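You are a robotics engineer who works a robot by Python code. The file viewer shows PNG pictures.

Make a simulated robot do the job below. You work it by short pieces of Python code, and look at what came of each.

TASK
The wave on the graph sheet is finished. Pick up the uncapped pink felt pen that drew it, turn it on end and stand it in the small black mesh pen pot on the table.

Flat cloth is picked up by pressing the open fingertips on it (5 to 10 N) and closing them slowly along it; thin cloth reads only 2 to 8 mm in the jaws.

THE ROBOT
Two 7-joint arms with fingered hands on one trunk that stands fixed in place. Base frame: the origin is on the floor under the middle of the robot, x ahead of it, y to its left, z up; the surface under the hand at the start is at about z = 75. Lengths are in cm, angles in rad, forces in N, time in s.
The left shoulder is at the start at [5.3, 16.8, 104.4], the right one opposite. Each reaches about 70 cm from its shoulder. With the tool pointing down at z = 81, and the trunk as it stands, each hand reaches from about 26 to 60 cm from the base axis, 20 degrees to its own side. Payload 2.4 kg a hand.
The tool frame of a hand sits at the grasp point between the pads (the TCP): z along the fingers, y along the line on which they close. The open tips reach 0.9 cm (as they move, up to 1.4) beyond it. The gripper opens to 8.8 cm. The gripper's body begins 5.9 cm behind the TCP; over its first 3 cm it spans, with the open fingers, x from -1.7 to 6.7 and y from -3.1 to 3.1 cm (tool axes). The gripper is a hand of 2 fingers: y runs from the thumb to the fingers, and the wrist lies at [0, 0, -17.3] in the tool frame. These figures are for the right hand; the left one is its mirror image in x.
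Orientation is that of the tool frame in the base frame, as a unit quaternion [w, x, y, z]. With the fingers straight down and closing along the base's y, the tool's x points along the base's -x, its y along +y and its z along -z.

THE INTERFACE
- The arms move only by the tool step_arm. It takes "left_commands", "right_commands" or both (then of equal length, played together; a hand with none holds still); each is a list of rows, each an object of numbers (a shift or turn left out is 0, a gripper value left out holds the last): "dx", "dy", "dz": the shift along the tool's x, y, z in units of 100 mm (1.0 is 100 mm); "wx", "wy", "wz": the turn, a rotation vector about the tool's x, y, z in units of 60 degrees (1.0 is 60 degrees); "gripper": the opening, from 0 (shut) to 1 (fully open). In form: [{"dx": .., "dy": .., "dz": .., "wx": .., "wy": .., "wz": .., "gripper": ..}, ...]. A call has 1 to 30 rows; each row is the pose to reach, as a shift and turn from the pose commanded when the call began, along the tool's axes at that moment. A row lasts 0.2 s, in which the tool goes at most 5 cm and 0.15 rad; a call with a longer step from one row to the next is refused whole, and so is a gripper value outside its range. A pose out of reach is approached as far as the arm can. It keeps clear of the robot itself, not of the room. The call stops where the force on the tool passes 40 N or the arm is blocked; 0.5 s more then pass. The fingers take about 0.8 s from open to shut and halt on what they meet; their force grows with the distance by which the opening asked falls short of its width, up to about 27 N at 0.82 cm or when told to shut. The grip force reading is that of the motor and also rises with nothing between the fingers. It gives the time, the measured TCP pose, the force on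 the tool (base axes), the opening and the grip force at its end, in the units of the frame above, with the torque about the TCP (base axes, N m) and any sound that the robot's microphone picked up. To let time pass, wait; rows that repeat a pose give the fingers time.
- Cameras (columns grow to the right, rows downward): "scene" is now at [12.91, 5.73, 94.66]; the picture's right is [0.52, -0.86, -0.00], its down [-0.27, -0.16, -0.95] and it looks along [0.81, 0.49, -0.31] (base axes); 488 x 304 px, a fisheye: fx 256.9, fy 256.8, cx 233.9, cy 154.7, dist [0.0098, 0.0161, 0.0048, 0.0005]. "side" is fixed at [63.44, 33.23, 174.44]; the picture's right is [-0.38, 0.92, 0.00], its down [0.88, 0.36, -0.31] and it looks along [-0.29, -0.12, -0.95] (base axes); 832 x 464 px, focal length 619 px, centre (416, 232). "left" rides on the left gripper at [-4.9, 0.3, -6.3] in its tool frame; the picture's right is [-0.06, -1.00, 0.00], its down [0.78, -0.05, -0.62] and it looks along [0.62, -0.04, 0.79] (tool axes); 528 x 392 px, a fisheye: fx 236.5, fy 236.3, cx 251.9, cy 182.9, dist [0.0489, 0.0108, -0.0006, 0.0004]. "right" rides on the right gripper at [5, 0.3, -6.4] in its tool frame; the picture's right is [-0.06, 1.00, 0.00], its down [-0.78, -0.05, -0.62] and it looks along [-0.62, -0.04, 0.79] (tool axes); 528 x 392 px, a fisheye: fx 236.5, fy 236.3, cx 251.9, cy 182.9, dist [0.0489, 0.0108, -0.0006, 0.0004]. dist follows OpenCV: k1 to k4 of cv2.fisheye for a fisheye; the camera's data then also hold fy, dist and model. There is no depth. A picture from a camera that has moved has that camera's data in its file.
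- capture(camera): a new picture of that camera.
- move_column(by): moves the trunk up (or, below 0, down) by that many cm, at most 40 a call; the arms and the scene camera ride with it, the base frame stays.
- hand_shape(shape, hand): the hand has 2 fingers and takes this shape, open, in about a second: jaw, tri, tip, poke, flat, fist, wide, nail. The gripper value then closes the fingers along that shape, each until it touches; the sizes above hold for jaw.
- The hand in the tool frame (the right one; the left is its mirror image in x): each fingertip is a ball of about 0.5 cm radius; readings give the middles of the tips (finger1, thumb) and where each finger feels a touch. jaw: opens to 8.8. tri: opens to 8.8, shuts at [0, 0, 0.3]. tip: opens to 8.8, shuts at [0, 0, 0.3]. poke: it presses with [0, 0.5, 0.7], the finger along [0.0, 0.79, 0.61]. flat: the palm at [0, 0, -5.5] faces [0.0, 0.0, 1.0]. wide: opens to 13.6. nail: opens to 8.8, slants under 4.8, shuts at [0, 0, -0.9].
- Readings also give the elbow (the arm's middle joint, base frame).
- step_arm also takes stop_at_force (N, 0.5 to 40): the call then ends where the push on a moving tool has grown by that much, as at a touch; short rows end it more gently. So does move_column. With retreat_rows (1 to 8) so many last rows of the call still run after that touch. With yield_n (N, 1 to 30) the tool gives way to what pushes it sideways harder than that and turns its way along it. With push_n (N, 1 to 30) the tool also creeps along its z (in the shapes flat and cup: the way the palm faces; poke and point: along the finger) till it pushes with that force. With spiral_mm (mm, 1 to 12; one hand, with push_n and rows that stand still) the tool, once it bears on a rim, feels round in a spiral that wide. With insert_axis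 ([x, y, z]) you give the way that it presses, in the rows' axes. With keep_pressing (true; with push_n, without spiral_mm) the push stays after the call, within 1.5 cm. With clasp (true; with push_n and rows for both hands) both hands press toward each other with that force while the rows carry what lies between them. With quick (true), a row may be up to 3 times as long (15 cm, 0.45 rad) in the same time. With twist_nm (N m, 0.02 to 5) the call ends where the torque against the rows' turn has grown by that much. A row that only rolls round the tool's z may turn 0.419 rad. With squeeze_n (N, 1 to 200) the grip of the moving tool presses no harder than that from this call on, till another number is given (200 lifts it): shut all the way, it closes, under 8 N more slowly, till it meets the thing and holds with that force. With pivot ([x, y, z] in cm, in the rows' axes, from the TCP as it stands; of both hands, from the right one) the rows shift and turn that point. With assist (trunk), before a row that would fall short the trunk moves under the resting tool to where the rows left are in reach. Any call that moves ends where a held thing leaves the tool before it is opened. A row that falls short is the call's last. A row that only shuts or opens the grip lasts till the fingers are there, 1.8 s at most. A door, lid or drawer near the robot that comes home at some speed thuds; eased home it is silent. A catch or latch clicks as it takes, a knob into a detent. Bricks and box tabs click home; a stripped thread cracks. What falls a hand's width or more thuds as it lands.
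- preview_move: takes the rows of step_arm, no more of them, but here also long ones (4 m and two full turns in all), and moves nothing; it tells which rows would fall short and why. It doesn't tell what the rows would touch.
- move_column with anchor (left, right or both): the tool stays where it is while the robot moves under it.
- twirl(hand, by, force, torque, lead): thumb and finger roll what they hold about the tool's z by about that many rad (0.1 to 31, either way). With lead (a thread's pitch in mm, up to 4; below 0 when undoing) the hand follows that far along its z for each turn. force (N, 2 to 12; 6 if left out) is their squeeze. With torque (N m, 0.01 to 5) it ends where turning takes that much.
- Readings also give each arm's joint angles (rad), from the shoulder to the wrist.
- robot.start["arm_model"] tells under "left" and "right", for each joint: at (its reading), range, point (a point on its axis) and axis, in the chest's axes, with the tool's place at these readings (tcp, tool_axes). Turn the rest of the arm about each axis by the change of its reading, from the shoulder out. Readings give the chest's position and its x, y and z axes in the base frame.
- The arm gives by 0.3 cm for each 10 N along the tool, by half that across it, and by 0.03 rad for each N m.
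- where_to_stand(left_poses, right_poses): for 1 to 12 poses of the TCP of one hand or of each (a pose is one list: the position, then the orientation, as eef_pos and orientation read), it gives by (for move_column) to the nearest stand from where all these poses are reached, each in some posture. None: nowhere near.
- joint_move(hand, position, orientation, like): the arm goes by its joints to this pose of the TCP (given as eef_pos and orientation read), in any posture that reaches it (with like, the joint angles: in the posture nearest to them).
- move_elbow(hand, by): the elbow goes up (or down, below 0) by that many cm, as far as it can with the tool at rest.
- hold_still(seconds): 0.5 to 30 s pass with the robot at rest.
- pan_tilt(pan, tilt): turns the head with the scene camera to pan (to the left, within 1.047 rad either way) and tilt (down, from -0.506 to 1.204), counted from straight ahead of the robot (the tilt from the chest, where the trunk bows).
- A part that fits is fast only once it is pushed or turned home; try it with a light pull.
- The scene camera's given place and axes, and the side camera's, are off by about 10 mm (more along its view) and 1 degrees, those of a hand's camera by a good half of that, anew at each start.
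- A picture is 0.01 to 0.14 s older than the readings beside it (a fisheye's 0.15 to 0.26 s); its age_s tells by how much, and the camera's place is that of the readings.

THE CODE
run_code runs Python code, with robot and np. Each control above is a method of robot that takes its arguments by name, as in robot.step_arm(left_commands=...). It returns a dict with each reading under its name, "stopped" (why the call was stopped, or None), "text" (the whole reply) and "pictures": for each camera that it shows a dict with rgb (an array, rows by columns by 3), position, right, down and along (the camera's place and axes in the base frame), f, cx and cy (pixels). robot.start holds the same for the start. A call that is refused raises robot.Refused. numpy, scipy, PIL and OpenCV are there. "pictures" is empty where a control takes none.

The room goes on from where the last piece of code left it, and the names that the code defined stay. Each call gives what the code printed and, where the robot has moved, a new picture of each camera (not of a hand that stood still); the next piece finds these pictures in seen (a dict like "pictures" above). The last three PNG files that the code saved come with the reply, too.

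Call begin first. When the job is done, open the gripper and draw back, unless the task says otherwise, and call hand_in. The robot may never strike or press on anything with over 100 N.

Request:
begin()

```text
The code runs in /workdir/runs/start0.
time: 0.0
left_eef_pos: [28.97, 42.1, 114.46]
left_orientation: [-0.001, -0.001, 1.0, 0.0]
left_contact_force: [0.0, 0.2, 0.0]
left_moment: [0.0, 0.0, 0.01]
left_gripper_width: 8.79
left_finger_force: 0.2
left_shape: jaw
left_fingertips: [[0.05, 4.9, 0.28], [0.01, -5.03, 0.34]]
left_joint angles: [0.201, 2.149, 0.307, 1.351, 2.107, -2.014, 1.546]
left_elbow: [6.52, 38.96, 120.19]
right_eef_pos: [35.39, 5.59, 114.22]
right_orientation: [-0.001, -0.001, 1.0, -0.001]
right_contact_force: [0.2, 0.0, 0.4]
right_moment: [-0.01, 0.01, 0.04]
right_gripper_width: 8.79
right_finger_force: 0.1
right_shape: jaw
right_fingertips: [[-0.07, 4.9, 0.41], [0.03, -4.85, 0.31]]
right_joint angles: [2.281, 0.049, -1.307, 1.201, 2.054, -2.009, -0.232]
right_elbow: [27.69, -15.38, 119.64]
trunk travel left (down, up): [-27.5, 57.5]
chest position: [3.69, 0.13, 104.71]
chest axes: [[0.9911, 0.0002, -0.1331], [-0.0004, 1.0, -0.0018], [0.1331, 0.0018, 0.9911]]
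head pan, tilt: [0.543, 0.316]
at 0 s; pictures: scene, right, left, side
```

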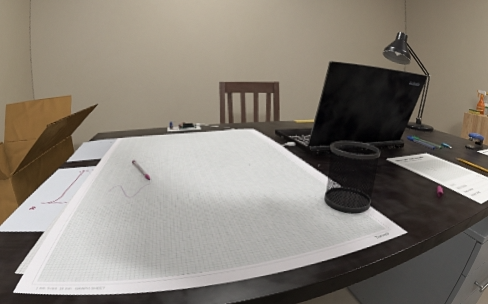

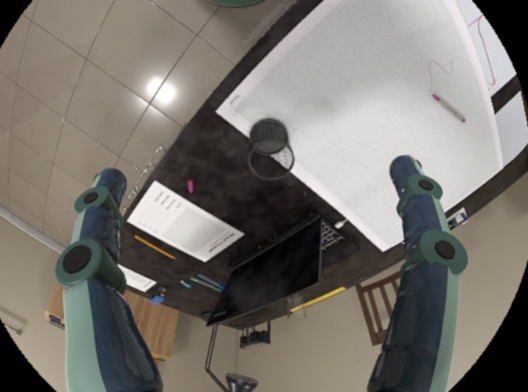

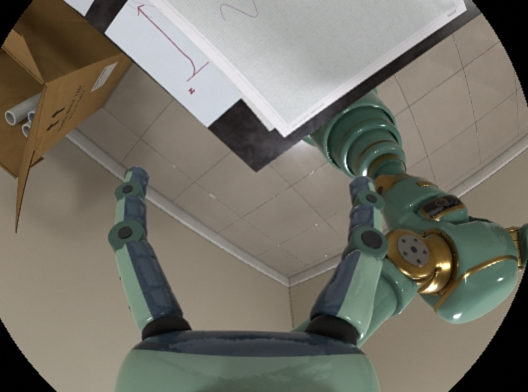

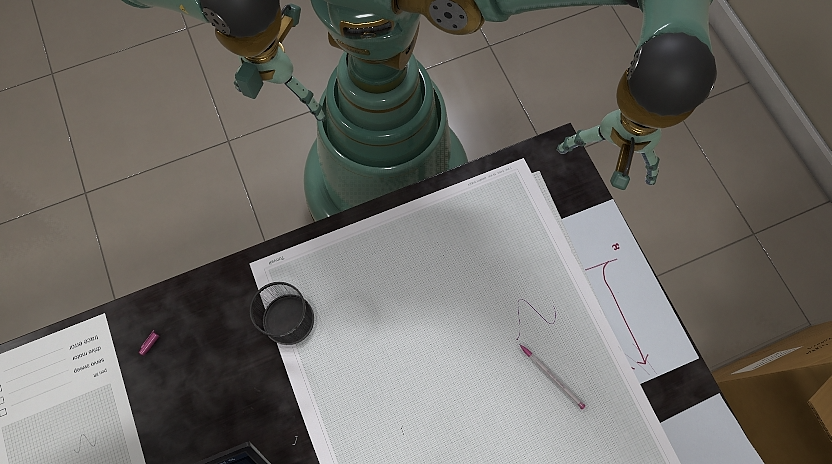

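```python
import numpy as np, cv2
from PIL import Image
s=robot.start
print(s.keys())
for k,v in s['pictures'].items():
    print(k,{a:(b if a!='rgb' else b.shape) for a,b in v.items()})
print(s['arm_model'])
def crop(p,x0,y0,x1,y1,sc,name):
    im=Image.fromarray(p['rgb'][y0:y1,x0:x1]).resize(((x1-x0)*sc,(y1-y0)*sc),Image.BICUBIC); im.save(name)
P=s['pictures']
crop(P['side'],480,280,640,440,6,'a.png')
crop(P['side'],220,240,380,400,6,'b.png')
crop(P['scene'],80,110,440,260,3,'c.png')
```

```text
dict_keys(['stopped', 'text', 'time', 'left_eef_pos', 'left_orientation', 'left_contact_force', 'left_moment', 'left_gripper_width', 'left_finger_force', 'left_shape', 'left_fingertips', 'left_joint angles', 'left_elbow', 'right_eef_pos', 'right_orientation', 'right_contact_force', 'right_moment', 'right_gripper_width', 'right_finger_force', 'right_shape', 'right_fingertips', 'right_joint angles', 'right_elbow', 'trunk travel left (down, up)', 'chest position', 'chest axes', 'head pan, tilt', 'pictures', 'arm_model'])
scene {'position': array([12.91,  5.73, 94.66]), 'right': array([ 5.167e-01, -8.561e-01, -1.000e-04]), 'down': array([-0.2691, -0.1623, -0.9493]), 'along': array([ 0.8127,  0.4906, -0.3143]), 'f': 256.9, 'cx': 233.9, 'cy': 154.7, 'fy': 256.8, 'dist': array([0.0098, 0.0161, 0.0048, 0.0005]), 'model': 'fisheye', 'age_s': 0.253, 'rgb': (304, 488, 3)}
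right {'position': array([ 30.44,   5.93, 120.45]), 'right': array([ 0.0609,  0.9982, -0.0027]), 'down': array([ 0.7849, -0.0461,  0.6179]), 'along': array([ 0.6167, -0.0398, -0.7862]), 'f': 236.5, 'cx': 251.9, 'cy': 182.9, 'fy': 236.3, 'dist': array([ 0.0489,  0.0108, -0.0006,  0.0004]), 'model': 'fisheye', 'age_s': 0.175, 'rgb': (392, 528, 3)}
left {'position': array([ 34.  ,  42.44, 120.88]), 'right': array([ 6.28e-02, -9.98e-01, -2.00e-04]), 'down': array([-0.784 , -0.0494,  0.6187]), 'along': array([-0.6175, -0.0387, -0.7856]), 'f': 236.5, 'cx': 251.9, 'cy': 182.9, 'fy': 236.3, 'dist': array([ 0.0489,  0.0108, -0.0006,  0.0004]), 'model': 'fisheye', 'age_s': 0.191, 'rgb': (392, 528, 3)}
side {'position': array([ 63.44,  33.23, 174.44]), 'right': array([-0.383 ,  0.9238,  0.    ]), 'down': array([ 0.8775,  0.3638, -0.3125]), 'along': array([-0.2887, -0.1197, -0.9499]), 'f': 619.4, 'cx': 416.0, 'cy': 232.0, 'age_s': 0.077, 'rgb': (464, 832, 3)}
{'left': {'at': [0.20071, 2.14798, 0.30718, 1.35088, 2.10661, -2.01411, 1.54689], 'range': [[-1.15192, 2.96706], [-0.40143, 2.56563], [-2.56563, 2.56563], [0.03491, 2.51327], [-2.86234, 2.86234], [-2.00713, 2.00713], [-3.00197, 3.00197]], 'point': [[1.67, 10.19, 0.03], [1.67, 16.6, 0.04], [0.77, 23.39, 4.38], [1.1, 38.77, 15.74], [6.96, 41.28, 21.28], [21.16, 41.64, 30.57], [21.9, 41.66, 25.12]], 'axis': [[0.0002, -1.0, -0.0018], [0.9793, -0.0001, 0.2025], [0.1107, -0.837, -0.5359], [0.4577, 0.5216, -0.7201], [-0.8368, -0.021, -0.5471], [0.0247, -0.9997, 0.0007], [-0.1351, -0.0027, 0.9908]], 'slides': [False, False, False, False, False, False, False], 'tcp': [23.5, 41.69, 13.42], 'tool_axes': [[-0.9908, -0.0006, -0.1352], [-0.0009, 1.0, 0.0026], [0.1351, 0.0027, -0.9908]]}, 'right': {'at': [2.28115, 0.04904, -1.3076, 1.20079, 2.05373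, -2.0094, -0.23178], 'range': [[-1.15192, 2.96706], [-0.40143, 2.56563], [-2.56563, 2.56563], [0.03491, 2.51327], [-2.86234, 2.86234], [-2.00713, 2.00713], [-3.00197, 3.00197]], 'point': [[1.67, -10.56, -0.01], [1.67, -16.97, -0.02], [7.8, -17.37, 5.28], [21.72, -15.67, 18.28], [24.97, -9.72, 23.32], [27.47, 5.22, 30.97], [28.22, 5.23, 25.52]], 'axis': [[0.0002, -1.0, -0.0018], [0.6545, 0.0015, -0.756], [0.7552, -0.05, 0.6536], [-0.6416, -0.2612, 0.7212], [0.1475, 0.8807, 0.4502], [0.9646, -0.2287, 0.1313], [0.1352, 0.0016, -0.9908]], 'slides': [False, False, False, False, False, False, False], 'tcp': [29.81, 5.25, 13.82], 'tool_axes': [[-0.9908, -0.0011, -0.1352], [-0.0013, 1.0, 0.0015], [0.1352, 0.0016, -0.9908]]}}
at 0 s; pictures: a.png, b.png, c.png
```

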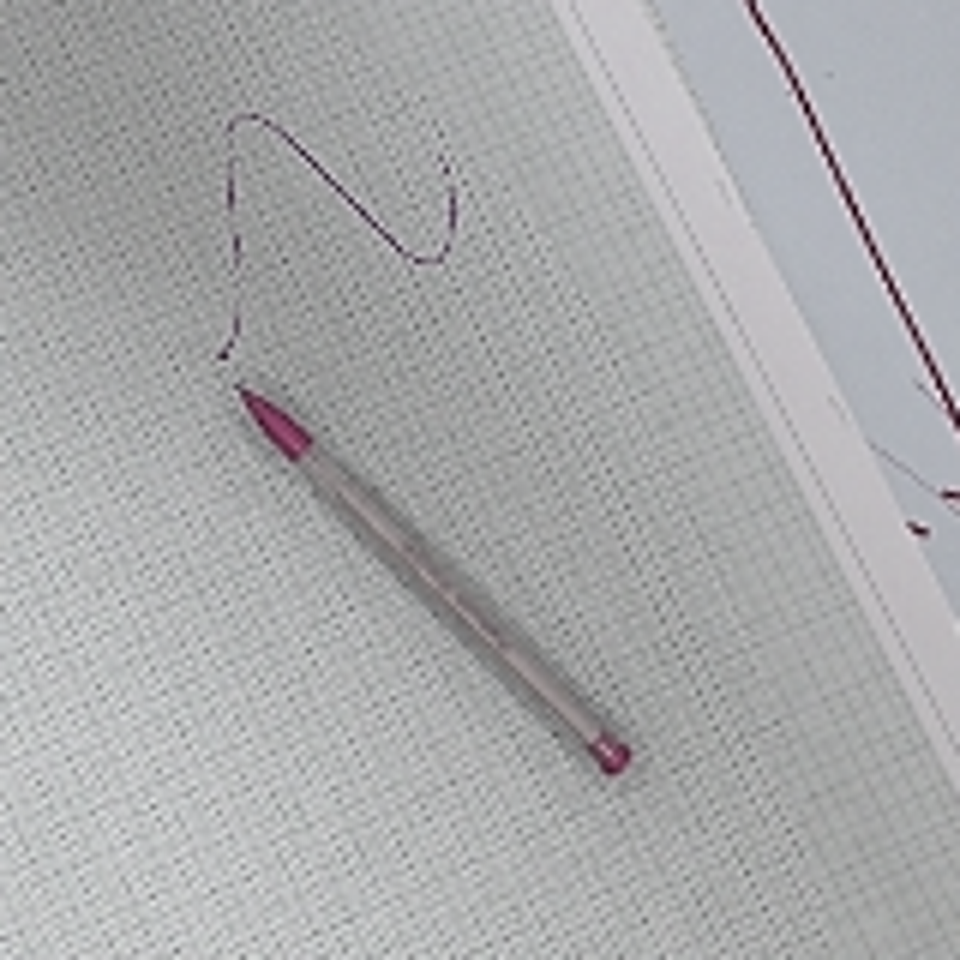

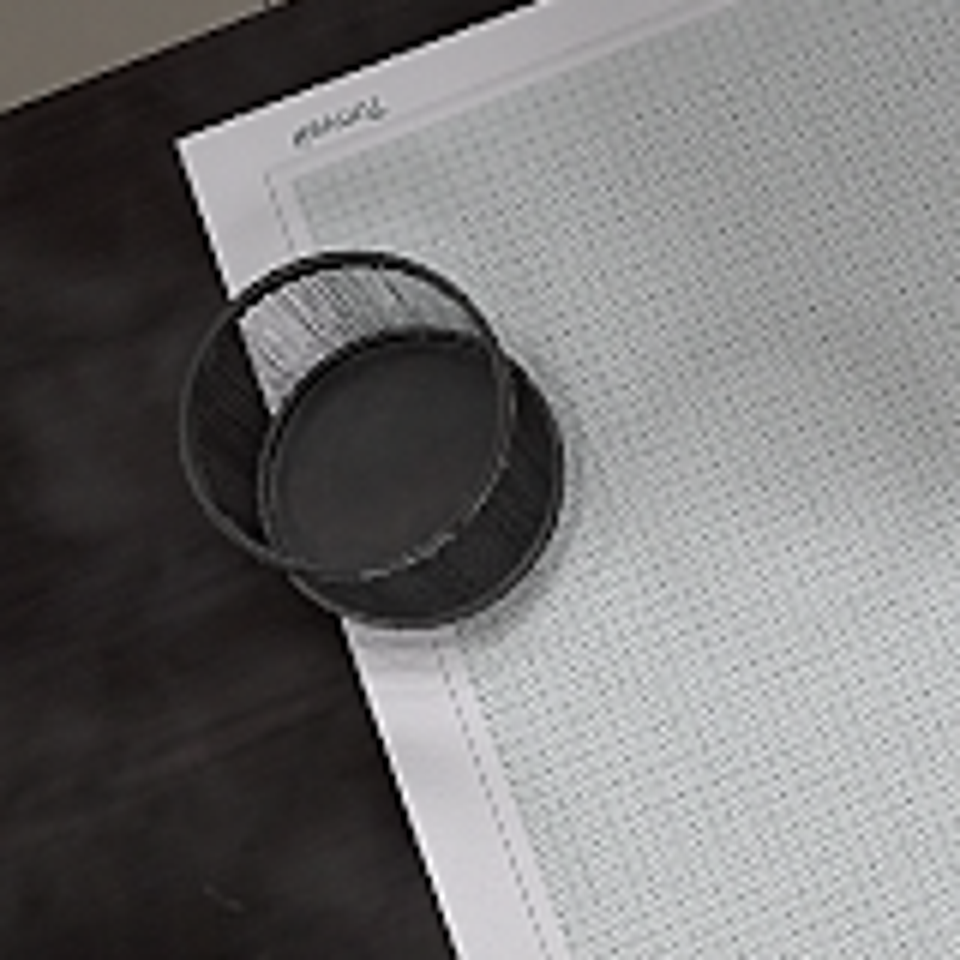

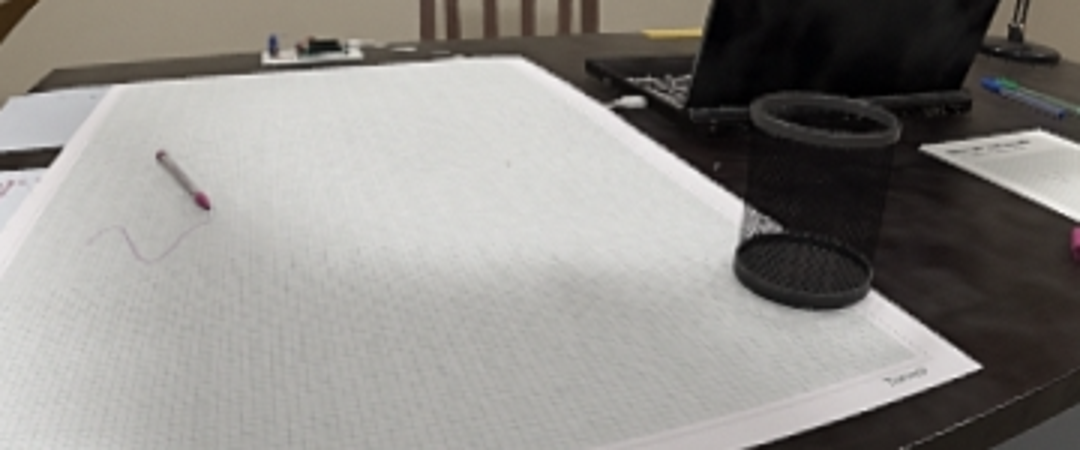

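```python
from scipy.spatial.transform import Rotation as Rot
def ray(p,u,v):
    x=(u-p['cx'])/p['f']; y=(v-p['cy'])/p.get('fy',p['f'])
    if p.get('model')=='fisheye':
        td=np.hypot(x,y); k=p['dist']; t=td
        for _ in range(20):
            f=t*(1+k[0]*t**2+k[1]*t**4+k[2]*t**6+k[3]*t**8)-td
            df=1+3*k[0]*t**2+5*k[1]*t**4+7*k[2]*t**6+9*k[3]*t**8
            t-=f/df
        s=np.sin(t)/max(td,1e-9); d=np.array([x*s,y*s,np.cos(t)])
    else: d=np.array([x,y,1.]); d/=np.linalg.norm(d)
    w=d[0]*np.array(p['right'])+d[1]*np.array(p['down'])+d[2]*np.array(p['along'])
    return np.array(p['position'],float), w/np.linalg.norm(w)
def proj(p,X):
    d=np.array(X,float)-p['position']; c=np.array([d@p['right'],d@p['down'],d@p['along']])
    if p.get('model')=='fisheye':
        r=np.hypot(c[0],c[1]); t=np.arctan2(r,c[2]); k=p['dist']
        td=t*(1+k[0]*t**2+k[1]*t**4+k[2]*t**6+k[3]*t**8)
        return np.array([p['cx']+p['f']*td*c[0]/r,p['cy']+p['fy']*td*c[1]/r])
    return np.array([p['cx']+p['f']*c[0]/c[2],p['cy']+p['f']*c[1]/c[2]])
def onz(p,u,v,z):
    o,d=ray(p,u,v); return o+d*(z-o[2])/d[2]
def tri(obs):
    A=np.zeros((3,3));b=np.zeros(3);rs=[]
    for p,u,v in obs:
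        o,d=ray(p,u,v);M=np.eye(3)-np.outer(d,d);A+=M;b+=M@o;rs.append((o,M))
    X=np.linalg.solve(A,b); return X,[round(float(np.linalg.norm(M@(X-o))),2) for o,M in rs]
np.set_printoptions(precision=3,suppress=True)
P0=P
print('tip',onz(P['side'],519.7,344.2,75.5),'end',onz(P['side'],582.8,407.8,75.5))
print('tip',tri([(P['side'],519.7,344.2),(P['scene'],80+210/3,110+210/3),(P['right'],432,95)]))
print('end',tri([(P['side'],582.8,407.8),(P['scene'],80+158/3,110+151/3),(P['right'],465,121)]))
print('rim',tri([(P['side'],277.8,309.5),(P['scene'],80+826/3,110+115/3),(P['right'],271,160)]))
print('base',tri([(P['side'],288.7,319.7),(P['scene'],80+803/3,110+268/3),(P['right'],269,136)]))
for z in (75,84,85): print(z,onz(P['side'],277.8,309.5,z),onz(P['side'],288.7,319.7,z))
print('cap',onz(P['side'],149,342,75.5))
print('corners',onz(P['side'],250,264,75),onz(P['side'],524,158,75),onz(P['side'],571,124,75))
crop(P['right'],220,90,340,210,7,'a.png')
crop(P['right'],400,40,500,140,8,'b.png')
```

```text
tip [44.383 43.145 75.5  ] end [49.838 55.362 75.5  ]
tip (array([43.635, 44.104, 74.653]), [1.03, 0.63, 1.29])
end (array([49.019, 56.549, 75.167]), [1.31, 0.88, 1.58])
rim (array([54.613,  7.795, 83.452]), [0.41, 0.21, 0.32])
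base (array([54.443,  7.728, 74.274]), [0.61, 0.15, 0.58])
75 [54.044  5.047 75.   ] [54.864  7.418 75.   ]
84 [54.894  7.598 84.   ] [55.64   9.754 84.   ]
85 [54.989  7.881 85.   ] [55.726 10.014 85.   ]
cap [ 66.612 -11.379  75.5  ]
corners [48.955 -2.641 75.   ] [13.28  33.003 75.   ] [ 3.743 38.565 75.   ]
at 0 s; pictures: a.png, b.png
```

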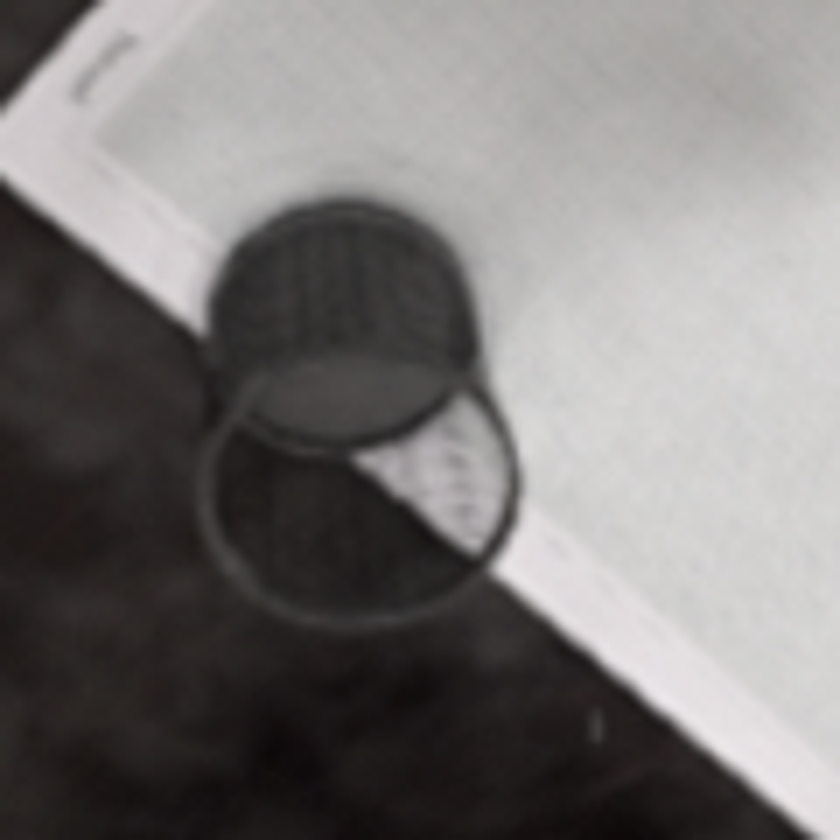

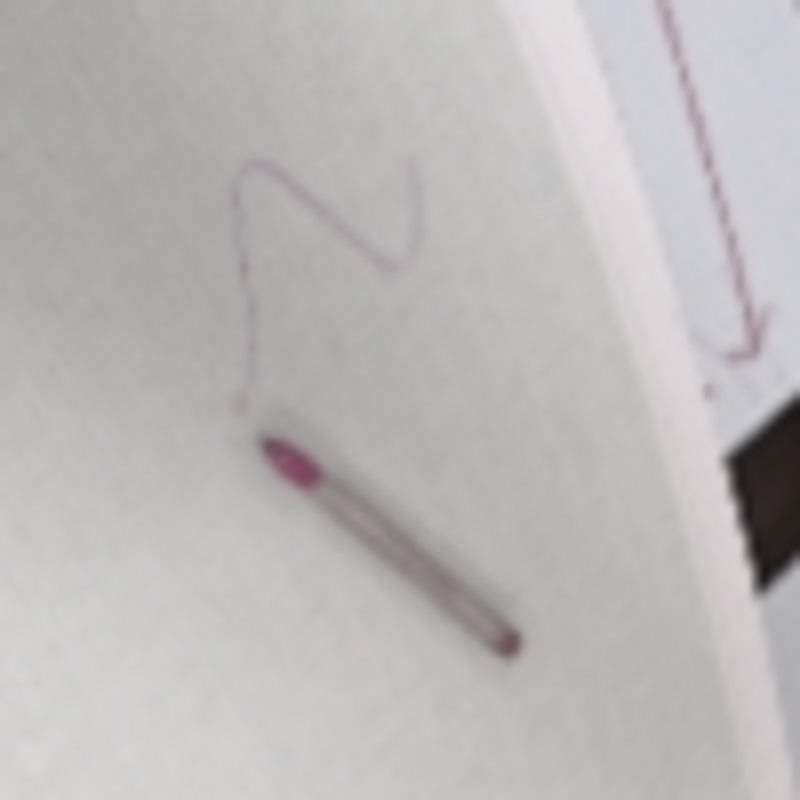

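```python
last=dict(robot.start)
def q2R(q): return Rot.from_quat([q[1],q[2],q[3],q[0]]).as_matrix()
def R2q(R):
    q=Rot.from_matrix(R).as_quat(); return [float(q[3]),float(q[0]),float(q[1]),float(q[2])]
def pose(h): return np.array(last[h+'_eef_pos'],float), q2R(last[h+'_orientation'])
def upd(r):
    for k,v in r.items():
        if k!='pictures': last[k]=v
    return r
def mkrow(p0,R0,p,R,g=None):
    d=R0.T@(np.array(p)-p0)/10; w=Rot.from_matrix(R0.T@R).as_rotvec()/(np.pi/3)
    row=dict(dx=float(d[0]),dy=float(d[1]),dz=float(d[2]),wx=float(w[0]),wy=float(w[1]),wz=float(w[2]))
    if g is not None: row['gripper']=float(g)
    return row
def rows_to(h,p,R=None,step=2.5,astep=0.1,g=None,ease=True):
    p0,R0=pose(h); R=R0 if R is None else R; p=np.array(p,float)
    rv=Rot.from_matrix(R0.T@R).as_rotvec()
    n=max(1,int(np.ceil(max(np.linalg.norm(p-p0)/step,np.linalg.norm(rv)/astep))))
    return [mkrow(p0,R0,p0+(p-p0)*i/n,R0@Rot.from_rotvec(rv*i/n).as_matrix(),g) for i in range(1,n+1)]
def show(h,r=None):
    r=r or last
    print(h,'t',r['time'],'stop',r['stopped'],'pos',r[h+'_eef_pos'],'q',r[h+'_orientation'],'F',r[h+'_contact_force'],'w',r[h+'_gripper_width'],'ff',r[h+'_finger_force'],'\n   j',r[h+'_joint angles'],'elbow',r[h+'_elbow'],'tips',r[h+'_fingertips'])
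def go(h,p,R=None,step=2.5,astep=0.1,g=None,**kw):
    rows=rows_to(h,p,R,step,astep,g)
    assert len(rows)<=30,len(rows)
    r=upd(robot.step_arm(**{h+'_commands':rows},**kw)); show(h); return r
def Rxz(x,z):
    z=np.array(z,float);z/=np.linalg.norm(z);x=np.array(x,float);x-=z*(x@z);x/=np.linalg.norm(x)
    return np.column_stack([x,np.cross(z,x),z])
d=np.array([5.45,12.3,0]);d/=np.linalg.norm(d)
Rg=Rxz(d,[0,0,-1])
pg=np.array([44,43.5,75.5])+3.5*d
print(pg,R2q(Rg))
print(robot.where_to_stand(left_poses=[list(pg)+R2q(Rg)])['text'])
for yaw in (0,-20,-40,-60):
    a=np.radians(yaw);Rf=Rxz([0,0,-1],[np.cos(a),np.sin(a),0])
    print(yaw,robot.where_to_stand(left_poses=[[54.6,7.7,87]+R2q(Rf),[54.6,7.7,99]+R2q(Rf)])['text'])
rows=rows_to('left',pg+[0,0,15],Rg,step=5,astep=0.15)
p0,R0=pose('left')
rows+= [mkrow(p0,R0,pg+[0,0,z],Rg) for z in (10,5,0)]
print(len(rows),robot.preview_move(left_commands=rows)['text'])
```

```text
[45.418 46.7   75.5  ] [0.0, 0.838183662100428, 0.5453880715489803, 0.0]
by: -20.0
0 by: 0.0
-20 by: 0.0
-40 by: 0.0
-60 by: -10.0
17 left hand would fall short: row 17 (row 17: joint 1, 5 at its end (1 is at the shoulder); short by 4.2 cm and 0.0 rad; another posture of the arm reaches the last pose; with assist the robot looks for a place from which the rows are in reach)
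left fingertips at the last pose, as now bent (base frame): [[49.9, 44.6, 75.4], [40.8, 48.6, 75.4]]
at 0 s; pictures: scene, side
```

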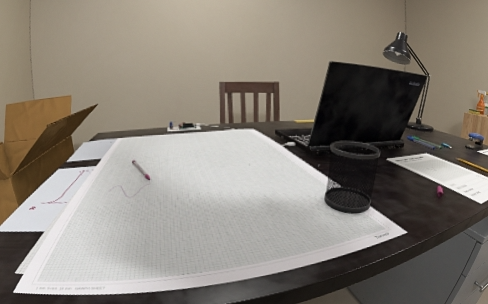

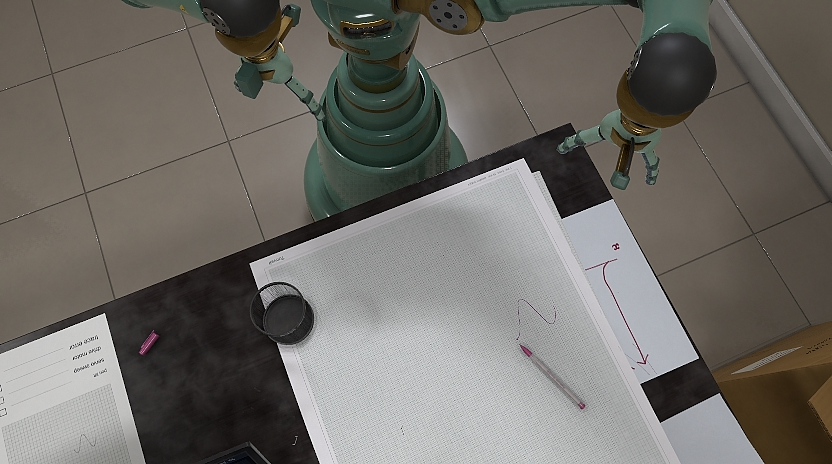

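```python
from scipy.optimize import least_squares
AM=robot.start['arm_model']
def fk(h,q,chest=None):
    m=AM[h]; R=np.eye(3); t=np.zeros(3); pts=[]
    for i in range(7):
        a=np.array(m['axis'][i]);a=a/np.linalg.norm(a);c=np.array(m['point'][i])
        pts.append(R@c+t)
        Ri=Rot.from_rotvec(a*(q[i]-m['at'][i])).as_matrix()
        t=R@(c-Ri@c)+t; R=R@Ri
    p=R@np.array(m['tcp'])+t; Rt=R@np.array(m['tool_axes']).T
    cp,cR=chest or (np.array(last['chest position']),np.array(last['chest axes']).T)
    return cR@p+cp,cR@Rt,[cR@x+cp for x in pts]
print(fk('left',last['left_joint angles'])[:2])
def ik(h,p,R,q0,chest=None,wreg=0.02):
    rg=np.array(AM[h]['range']); q0=np.clip(q0,rg[:,0]+0.051,rg[:,1]-0.051)
    def f(q):
        pp,RR,_=fk(h,q,chest); return np.r_[pp-p,20*Rot.from_matrix(RR.T@R).as_rotvec(),wreg*(q-q0)]
    s=least_squares(f,q0,bounds=(rg[:,0]+0.05,rg[:,1]-0.05)); return s.x,np.linalg.norm(s.fun[:6])
def Rtilt(t): return Rxz(d*np.cos(t)+np.array([0,0,1])*np.sin(t), d*np.sin(t)-np.array([0,0,1])*np.cos(t))
rng=np.random.default_rng(0)
rgL=np.array(AM['left']['range'])
for dz in (0,-10):
  ch=(np.array(last['chest position'])+[0,0,dz],np.array(last['chest axes']).T)
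  for t in (0,15,30):
    out=[]
    for k in range(8):
        q,e=ik('left',pg,Rtilt(np.radians(t)),rng.uniform(rgL[:,0],rgL[:,1]) if k else np.array(last['left_joint angles']),ch)
        out.append((round(e,2),q.round(2).tolist(),fk('left',q,ch)[2][3].round(0).tolist()))
    print(dz,t,out[0]);
    for o in sorted(out[1:])[:3]: print('     ',o)
for t in (0,15,25,35):
    Rt=Rtilt(np.radians(t))
    rows=rows_to('left',pg+[0,0,15],Rt,step=5,astep=0.15)
    rows+= [mkrow(p0,R0,pg+[0,0,z],Rt) for z in (10,5,0)]
    print(t,len(rows),robot.preview_move(left_commands=rows)['text'])
```

```text
(array([ 28.747,  41.835, 114.835]), array([[-1.   ,  0.   ,  0.002],
       [-0.   ,  1.   ,  0.002],
       [-0.002,  0.002, -1.   ]]))
0 0 (np.float64(2.59), [-1.1, 2.41, 0.02, 1.01, 2.81, -0.78, -0.9], [25.0, 35.0, 109.0])
      (np.float64(0.0), [1.07, 0.64, 0.04, 0.58, -2.81, 1.63, 2.18], [24.0, 33.0, 94.0])
      (np.float64(0.0), [1.5, 0.35, 1.8, 0.58, -1.6, -1.32, -1.37], [29.0, 29.0, 99.0])
      (np.float64(0.0), [1.7, 0.47, 2.52, 0.58, -2.42, -1.11, -1.26], [29.0, 31.0, 102.0])
0 15 (np.float64(0.58), [-1.1, 2.46, 0.0, 1.11, 2.51, -0.57, -0.59], [26.0, 34.0, 109.0])
      (np.float64(0.0), [0.79, 0.73, -0.12, 1.05, -2.7, 1.58, 2.44], [20.0, 34.0, 90.0])
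      (np.float64(0.0), [0.81, 0.8, -0.26, 1.05, 0.57, -1.54, -0.63], [20.0, 36.0, 91.0])
      (np.float64(0.0), [1.0, 1.0, -0.84, 1.05, 0.97, -1.37, -0.45], [19.0, 38.0, 95.0])
0 30 (np.float64(0.0), [-1.1, 2.36, 0.21, 1.28, 1.53, -0.6, 0.21], [25.0, 35.0, 108.0])
      (np.float64(0.0), [0.61, 0.62, 0.03, 1.28, 0.13, -1.51, -0.66], [18.0, 33.0, 86.0])
      (np.float64(0.0), [0.9, 1.05, -0.88, 1.28, -2.43, 1.3, 2.95], [17.0, 39.0, 95.0])
      (np.float64(0.0), [1.11, -0.06, 1.23, 1.28, 2.19, 1.13, 1.64], [28.0, 18.0, 90.0])
-10 0 (np.float64(0.0), [-1.1, 2.23, 0.64, 0.79, 2.2, -1.28, -0.73], [23.0, 37.0, 98.0])
      (np.float64(0.0), [-1.1, 2.23, 0.64, 0.79, 2.2, -1.28, -0.73], [23.0, 37.0, 98.0])
      (np.float64(0.0), [-1.07, 2.25, 0.55, 0.79, -0.86, 1.26, 2.39], [23.0, 37.0, 99.0])
      (np.float64(0.0), [1.18, 0.69, 0.02, 0.8, -2.81, 1.93, 2.21], [25.0, 34.0, 86.0])
-10 15 (np.float64(0.0), [-0.89, 2.17, 0.47, 1.18, 1.87, -1.04, -0.38], [20.0, 38.0, 101.0])
      (np.float64(0.0), [-1.1, 2.04, 0.93, 1.18, 1.59, -1.22, -0.35], [19.0, 40.0, 98.0])
      (np.float64(0.0), [-0.8, 2.39, 0.05, 1.18, 2.3, -0.83, -0.52], [23.0, 35.0, 104.0])
      (np.float64(0.0), [-0.8, 2.4, 0.03, 1.18, -0.82, 0.82, 2.61], [23.0, 35.0, 104.0])
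-10 30 (np.float64(0.0), [-0.77, 2.22, 0.28, 1.43, 1.51, -0.9, 0.03], [20.0, 38.0, 103.0])
      (np.float64(0.0), [1.19, 1.18, -1.01, 1.43, 0.86, -1.51, -0.22], [17.0, 41.0, 90.0])
      (np.float64(0.0), [1.69, -0.14, 1.7, 1.43, 1.65, 0.92, 1.4], [32.0, 16.0, 94.0])
      (np.float64(2.12), [2.22, 1.1, -2.52, 1.52, -1.96, 1.11, -2.95], [18.0, 40.0, 99.0])
0 17 left hand would fall short: row 17 (row 17: joint 1, 5 at its end (1 is at the shoulder); short by 4.2 cm and 0.0 rad; another posture of the arm reaches the last pose; with assist the robot looks for a place from which the rows are in reach)
left fingertips at the last pose, as now bent (base frame): [[49.9, 44.6, 75.4], [40.8, 48.6, 75.4]]
15 17 every row is in reach
left fingertips at the last pose, as now bent (base frame): [[49.9, 44.6, 75.4], [40.9, 48.7, 75.4]]
25 17 every row is in reach
left fingertips at the last pose, as now bent (base frame): [[49.9, 44.7, 75.4], [40.9, 48.7, 75.4]]
35 17 every row is in reach
left fingertips at the last pose, as now bent (base frame): [[50.0, 44.7, 75.4], [40.9, 48.7, 75.4]]
at 0 s; pictures: scene, side
```

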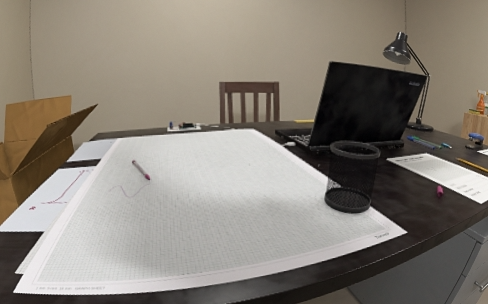

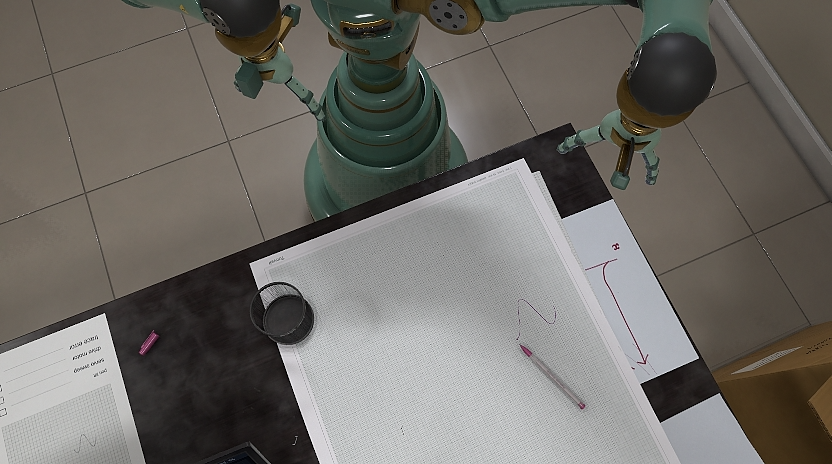

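```python
T=np.radians(20)
Rg=Rtilt(T)
def Rfin(yaw,t=T):
    a=np.radians(yaw);h=np.array([np.cos(a),np.sin(a),0]);dn=np.array([0,0,-1.])
    return Rxz(dn*np.cos(t)-h*np.sin(t), h*np.cos(t)+dn*np.sin(t))
print(Rg.T@d, Rfin(-20).T@np.array([0,0,-1]))
def path(wps,n=8):
    out=[]
    for (pa,Ra),(pb,Rb) in zip(wps[:-1],wps[1:]):
        rv=Rot.from_matrix(Ra.T@Rb).as_rotvec()
        for i in range(1,n+1): out.append((np.array(pa)+(np.array(pb)-pa)*i/n,Ra@Rot.from_rotvec(rv*i/n).as_matrix()))
    return out
for q0 in ([-1.0,2.4,0.1,1.2,2.0,-0.6,-0.2],[1.0,1.0,-0.84,1.05,0.97,-1.37,-0.45],[1.3,1.15,-1.3,1.1,1.3,-1.2,-0.2]):
  for yaw in (0,-25):
    q,e=ik('left',pg,Rg,np.array(q0)); print('start',q.round(2),round(e,2),'yaw',yaw)
    wps=[(pg,Rg),(pg+[0,0,15],Rg),(np.array([52,28,101.]),Rfin(yaw+25)),(np.array([54.6,7.7,99]),Rfin(yaw)),(np.array([54.6,7.7,85]),Rfin(yaw))]
    for i,(p,R) in enumerate(path(wps)):
        q,e=ik('left',p,R,q)
        if i%8==7 or e>0.3: print('   ',i,q.round(2),round(e,2),fk('left',q)[2][3].round(0))
```

```text
[0.94  0.    0.342] [0.94  0.    0.342]
start [-1.1   2.48  0.    1.15  2.32 -0.51 -0.39] 0.12 yaw 0
    7 [-0.63  2.49 -0.1   1.28  2.33 -0.81 -0.49] 0.0 [ 22.  33. 118.]
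    12 [-0.28  2.52 -0.21  1.83  2.81  0.03  0.6 ] 1.33 [ 16.  33. 123.]
    13 [-0.27  2.52 -0.19  1.92  2.81  0.27  0.88] 2.98 [ 16.  33. 123.]
    14 [-0.3   2.52 -0.16  1.99  2.81  0.5   1.13] 5.34 [ 17.  33. 123.]
    15 [-0.34  2.52 -0.13  2.03  2.81  0.7   1.37] 8.29 [ 18.  33. 123.]
    16 [-0.38  2.52 -0.06  2.04  2.81  0.72  1.34] 8.35 [ 18.  33. 122.]
    17 [-0.42  2.52  0.01  2.05  2.81  0.74  1.31] 8.41 [ 19.  33. 122.]
    18 [-0.47  2.52  0.08  2.05  2.81  0.76  1.27] 8.48 [ 20.  32. 121.]
    19 [-0.52  2.52  0.16  2.05  2.81  0.77  1.23] 8.55 [ 21.  32. 120.]
    20 [-0.59  2.52  0.25  2.04  2.81  0.79  1.18] 8.61 [ 22.  32. 120.]
    21 [-0.67  2.52  0.35  2.02  2.81  0.8   1.13] 8.68 [ 23.  32. 118.]
    22 [-0.75  2.52  0.46  1.99  2.81  0.81  1.06] 8.73 [ 24.  32. 117.]
    23 [-0.86  2.52  0.58  1.96  2.81  0.83  0.98] 8.77 [ 26.  31. 115.]
    24 [-0.96  2.52  0.63  1.95  2.81  0.9   0.92] 8.41 [ 27.  31. 113.]
    25 [-1.07  2.52  0.71  1.93  2.81  0.98  0.85] 8.0 [ 28.  31. 111.]
    26 [-1.1   2.52  0.71  1.93  2.81  0.98  0.84] 7.58 [ 28.  31. 110.]
    27 [-1.1   2.52  0.68  1.93  2.81  0.97  0.86] 7.27 [ 28.  31. 110.]
    28 [-1.1   2.52  0.66  1.93  2.81  0.95  0.88] 7.1 [ 28.  31. 110.]
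    29 [-1.1   2.52  0.63  1.93  2.81  0.93  0.9 ] 7.09 [ 28.  31. 110.]
    30 [-1.1   2.52  0.61  1.93  2.81  0.9   0.91] 7.25 [ 28.  31. 110.]
    31 [-1.1   2.52  0.59  1.93  2.81  0.88  0.93] 7.59 [ 28.  31. 110.]
start [-1.1   2.48  0.    1.15  2.32 -0.51 -0.39] 0.12 yaw -25
    7 [-0.63  2.49 -0.1   1.28  2.33 -0.81 -0.49] 0.0 [ 22.  33. 118.]
    15 [-0.31  2.52 -0.06  2.    2.81  0.51  1.24] 1.09 [ 17.  33. 123.]
    16 [-0.34  2.52  0.01  2.01  2.81  0.51  1.21] 1.2 [ 18.  33. 123.]
    17 [-0.38  2.52  0.08  2.01  2.81  0.52  1.19] 1.32 [ 19.  32. 122.]
    18 [-0.43  2.52  0.15  2.01  2.81  0.51  1.16] 1.45 [ 19.  32. 122.]
    19 [-0.48  2.52  0.23  2.    2.81  0.51  1.12] 1.6 [ 20.  32. 121.]
    20 [-0.54  2.52  0.31  1.98  2.81  0.5   1.09] 1.76 [ 21.  32. 120.]
    21 [-0.6   2.52  0.4   1.96  2.81  0.48  1.05] 1.94 [ 22.  32. 120.]
    22 [-0.68  2.52  0.49  1.93  2.81  0.46  1.  ] 2.15 [ 23.  32. 118.]
    23 [-0.76  2.52  0.59  1.89  2.81  0.43  0.94] 2.4 [ 24.  31. 117.]
    24 [-0.82  2.52  0.61  1.89  2.81  0.48  0.91] 2.17 [ 25.  31. 116.]
    25 [-0.88  2.52  0.63  1.89  2.81  0.51  0.88] 1.92 [ 26.  31. 115.]
    26 [-0.94  2.52  0.65  1.88  2.81  0.55  0.85] 1.66 [ 26.  31. 114.]
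    27 [-1.    2.52  0.68  1.86  2.81  0.58  0.81] 1.39 [ 27.  31. 112.]
    28 [-1.07  2.52  0.71  1.85  2.81  0.6   0.78] 1.1 [ 27.  31. 111.]
    29 [-1.1   2.52  0.71  1.84  2.81  0.61  0.77] 1.0 [ 28.  31. 110.]
    30 [-1.1   2.52  0.68  1.85  2.81  0.61  0.77] 1.74 [ 28.  31. 110.]
    31 [-1.1   2.52  0.65  1.85  2.8   0.6   0.79] 2.77 [ 28.  31. 110.]
start [ 0.96  1.02 -0.86  1.14  0.9  -1.34 -0.36] 0.0 yaw 0
    7 [ 1.26  1.1  -0.79  1.28  0.93 -1.73 -0.44] 0.0 [ 19.  40. 100.]
    15 [ 0.89  0.66 -0.35  2.02  0.06 -1.58  2.31] 0.0 [22. 33. 90.]
    23 [ 1.    0.32 -0.65  1.93  0.02 -1.46  2.28] 0.0 [27. 24. 89.]
    31 [ 0.7   0.36 -0.74  1.79 -0.23 -1.1   2.47] 0.0 [21. 24. 84.]
start [ 0.96  1.02 -0.86  1.14  0.9  -1.34 -0.36] 0.0 yaw -25
    7 [ 1.26  1.1  -0.79  1.28  0.93 -1.73 -0.44] 0.0 [ 19.  40. 100.]
    15 [ 0.74  0.79 -0.12  2.01  0.57 -1.23  1.98] 0.0 [19. 36. 90.]
    23 [ 0.94  0.44 -0.47  1.91  0.56 -1.16  1.87] 0.0 [25. 27. 89.]
    31 [ 0.62  0.44 -0.53  1.77  0.41 -0.76  1.81] 0.0 [19. 27. 84.]
start [ 1.27  1.1  -1.39  1.14  1.13 -1.19 -0.26] 0.0 yaw 0
    7 [ 1.57  1.18 -1.3   1.28  1.15 -1.59 -0.36] 0.0 [ 18.  41. 104.]
    15 [ 1.32  1.03 -1.01  2.02  0.32 -1.48  2.8 ] 0.0 [ 21.  39. 100.]
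    23 [ 1.37  0.58 -1.14  1.93  0.25 -1.4   2.73] 0.0 [28. 30. 98.]
    31 [ 1.09  0.58 -1.29  1.79 -0.11 -1.17  2.95] 0.0 [26. 29. 91.]
start [ 1.27  1.1  -1.39  1.14  1.13 -1.19 -0.26] 0.0 yaw -25
    7 [ 1.57  1.18 -1.3   1.28  1.15 -1.59 -0.36] 0.0 [ 18.  41. 104.]
    15 [ 1.25  1.26 -0.95  2.01  0.64 -0.91  2.51] 0.0 [ 15.  42. 101.]
    23 [ 1.33  0.78 -1.08  1.91  0.62 -0.88  2.36] 0.0 [25. 34. 98.]
    31 [ 0.98  0.72 -1.1   1.77  0.22 -0.61  2.48] 0.0 [23. 33. 91.]
at 0 s; pictures: none, as the robot has not moved
```

```python
rows=rows_to('right',[33,-20,112],None,step=3)
print(robot.preview_move(right_commands=rows)['text'])
go('right',[33,-20,112],None,step=3)
ph=pg+[0,0,20]
qh,e=ik('left',ph,Rg,np.array([1.6,1.18,-1.3,1.28,1.15,-1.6,-0.36])); print(qh,e)
qa=np.array(last['left_joint angles'])
for s_ in np.linspace(0,1,9):
    p,R,pts=fk('left',qa+(qh-qa)*s_); print(p.round(0),R[:,2].round(2),pts[3].round(0),pts[5].round(0))
```

```text
every row is in reach
right fingertips at the last pose, as now bent (base frame): [[32.8, -15.2, 111.6], [32.8, -25.0, 111.7]]
right t 2.5 stop None pos [33.01, -20.09, 111.85] q [-0.001, -0.001, 1.0, -0.001] F [0.6, 0.4, 0.4] w 8.79 ff 0.1 
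   j [2.532, 0.932, -1.698, 1.778, 2.192, -1.984, -0.625] elbow [17.7, -36.69, 117.32] tips [[-0.07, 4.9, 0.41], [-0.01, -5.0, 0.33]]
[ 1.7    1.145 -1.28   1.228  1.141 -1.712 -0.417] 6.294680479110836e-06
[ 29.  42. 115.] [-0.  0. -1.] [  7.  39. 120.] [ 29.  42. 132.]
[ 27.  47. 111.] [ 0.05 -0.03 -1.  ] [  5.  41. 117.] [ 26.  47. 129.]
[ 26.  51. 107.] [ 0.07 -0.06 -1.  ] [  4.  42. 113.] [ 25.  51. 124.]
[ 27.  52. 102.] [ 0.08 -0.07 -0.99] [  5.  43. 110.] [ 25.  54. 119.]
[29. 53. 98.] [ 0.07 -0.07 -0.99] [  6.  44. 107.] [ 28.  54. 115.]
[32. 52. 94.] [ 0.06 -0.04 -1.  ] [  9.  44. 105.] [ 31.  53. 112.]
[36. 51. 93.] [ 0.06  0.04 -1.  ] [ 12.  43. 104.] [ 35.  50. 110.]
[41. 49. 93.] [ 0.08  0.16 -0.98] [ 16.  42. 104.] [ 40.  46. 110.]
[45. 47. 95.] [ 0.14  0.31 -0.94] [ 19.  40. 105.] [ 43.  41. 112.]
at 2 s; pictures: scene, right, side
```

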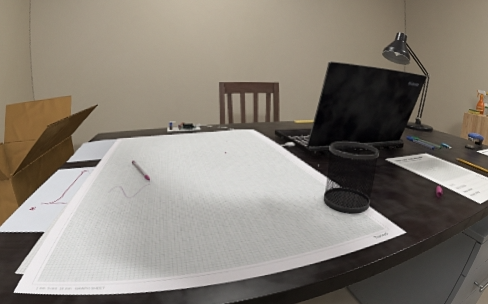

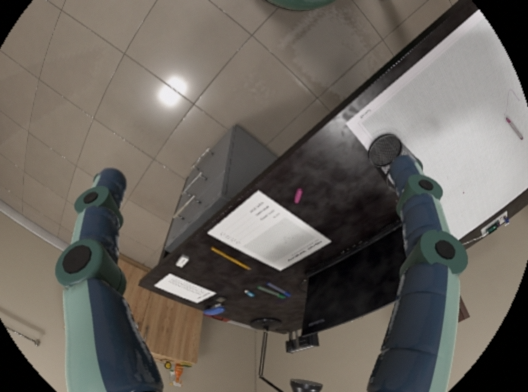

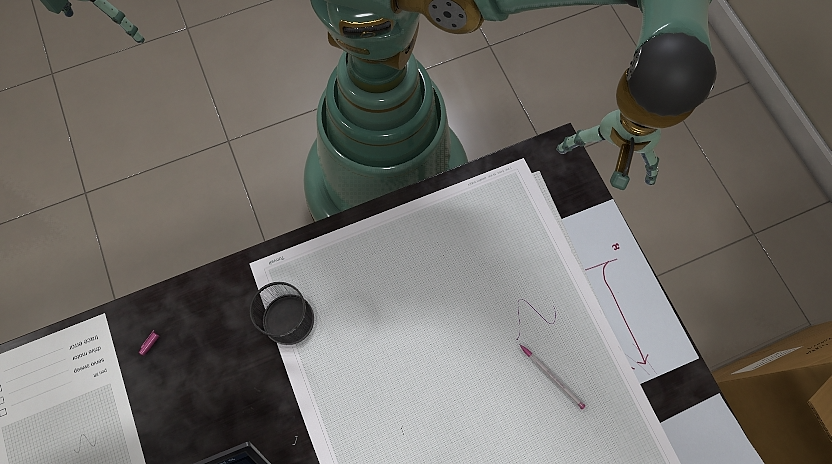

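```python
r=upd(robot.joint_move(hand='left',position=[float(x) for x in ph],orientation=R2q(Rg),like=[float(x) for x in qh])); show('left')
r=upd(robot.hand_shape(shape='nail',hand='left')); print(r['text'])
```

```text
left t 5.9 stop None pos [45.46, 46.59, 95.43] q [-0.095, 0.825, 0.537, 0.145] F [-0.2, 0.3, -0.1] w 8.79 ff 0.0 
   j [1.649, 1.152, -1.183, 1.257, 1.108, -1.754, -0.415] elbow [18.51, 40.38, 104.6] tips [[0.05, 4.9, 0.28], [0.01, -5.03, 0.34]]
time: 6.8
left_eef_pos: [45.47, 46.59, 95.42]
left_orientation: [-0.095, 0.825, 0.538, 0.145]
left_contact_force: [0.8, -0.4, -0.6]
left_moment: [0.03, 0.0, 0.02]
left_gripper_width: 8.79
left_finger_force: 0.1
left_shape: nail
left_fingertips: [[0.05, 4.9, 0.28], [0.01, -5.03, 0.34]]
left_joint angles: [1.649, 1.152, -1.183, 1.257, 1.108, -1.752, -0.415]
left_elbow: [18.51, 40.38, 104.6]
right_eef_pos: [33.0, -20.13, 111.89]
right_orientation: [-0.001, -0.001, 1.0, -0.002]
right_contact_force: [0.6, 1.7, 0.3]
right_moment: [0.0, -0.01, -0.01]
right_gripper_width: 8.79
right_finger_force: 0.1
right_shape: jaw
right_fingertips: [[-0.07, 4.9, 0.41], [-0.01, -5.0, 0.33]]
right_joint angles: [2.557, 0.927, -1.723, 1.772, 2.203, -1.979, -0.634]
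right_elbow: [17.69, -36.85, 118.13]
trunk travel left (down, up): [-27.5, 57.5]
chest position: [3.58, 0.07, 104.56]
chest axes: [[0.991, -0.0001, -0.1342], [0.0, 1.0, -0.0006], [0.1342, 0.0006, 0.991]]
head pan, tilt: [0.543, 0.316]
at 7 s; pictures: scene, left, side
```

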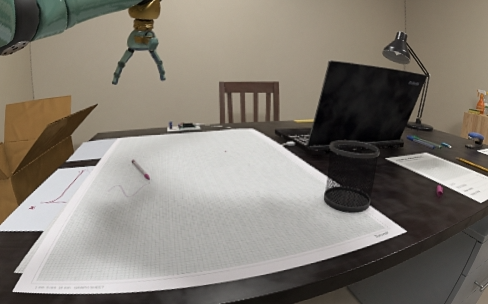

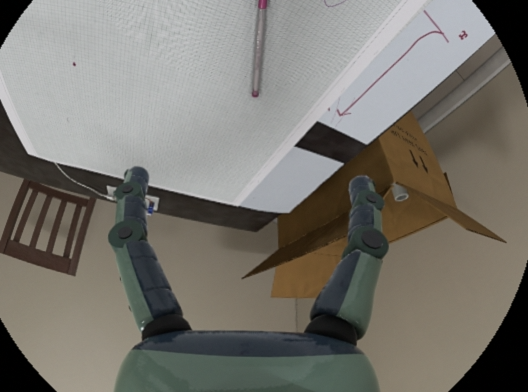

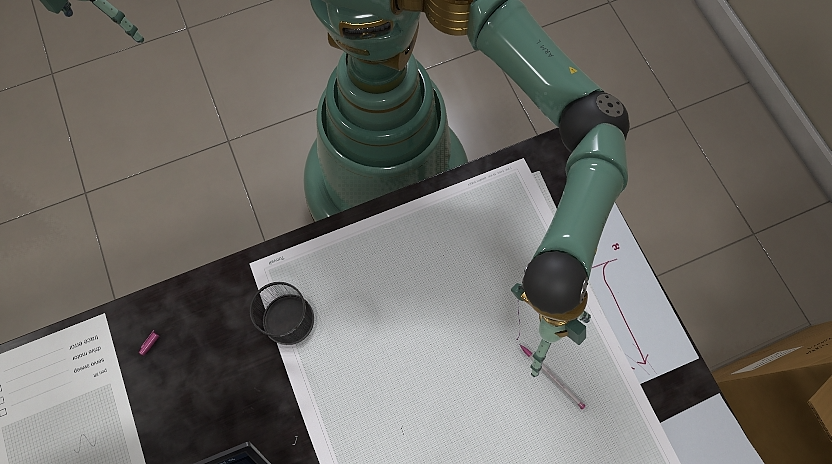

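```python
V=[seen['left']]
go('left',pg+[0,0,12]-4*d,Rg,g=0.28)
V.append(robot.capture(camera='left')['pictures']['left'])
go('left',pg+[0,0,6]-2*d,Rg,step=2)
V.append(robot.capture(camera='left')['pictures']['left'])
for i,v in enumerate(V): crop(v,170,0,350,260,4,f'v{i}.png')
```

```text
left t 8.7 stop None pos [43.87, 43.17, 87.48] q [-0.094, 0.827, 0.535, 0.145] F [-0.8, 0.6, 0.1] w 2.28 ff 0.0 
   j [1.461, 1.246, -1.269, 1.522, 1.147, -1.578, -0.175] elbow [16.08, 41.51, 102.53] tips [[-0.01, 1.71, -0.81], [-0.03, -1.64, -0.91]]
left t 10.0 stop None pos [44.46, 44.89, 81.53] q [-0.095, 0.824, 0.538, 0.147] F [-1.1, -0.4, 0.2] w 2.38 ff 0.0 
   j [1.333, 1.206, -1.3, 1.393, 1.11, -1.393, -0.19] elbow [16.76, 41.28, 100.73] tips [[0.01, 1.81, -0.76], [0.02, -1.84, -0.87]]
at 10 s; pictures: scene, left, side, v0.png, v1.png, v2.png
```

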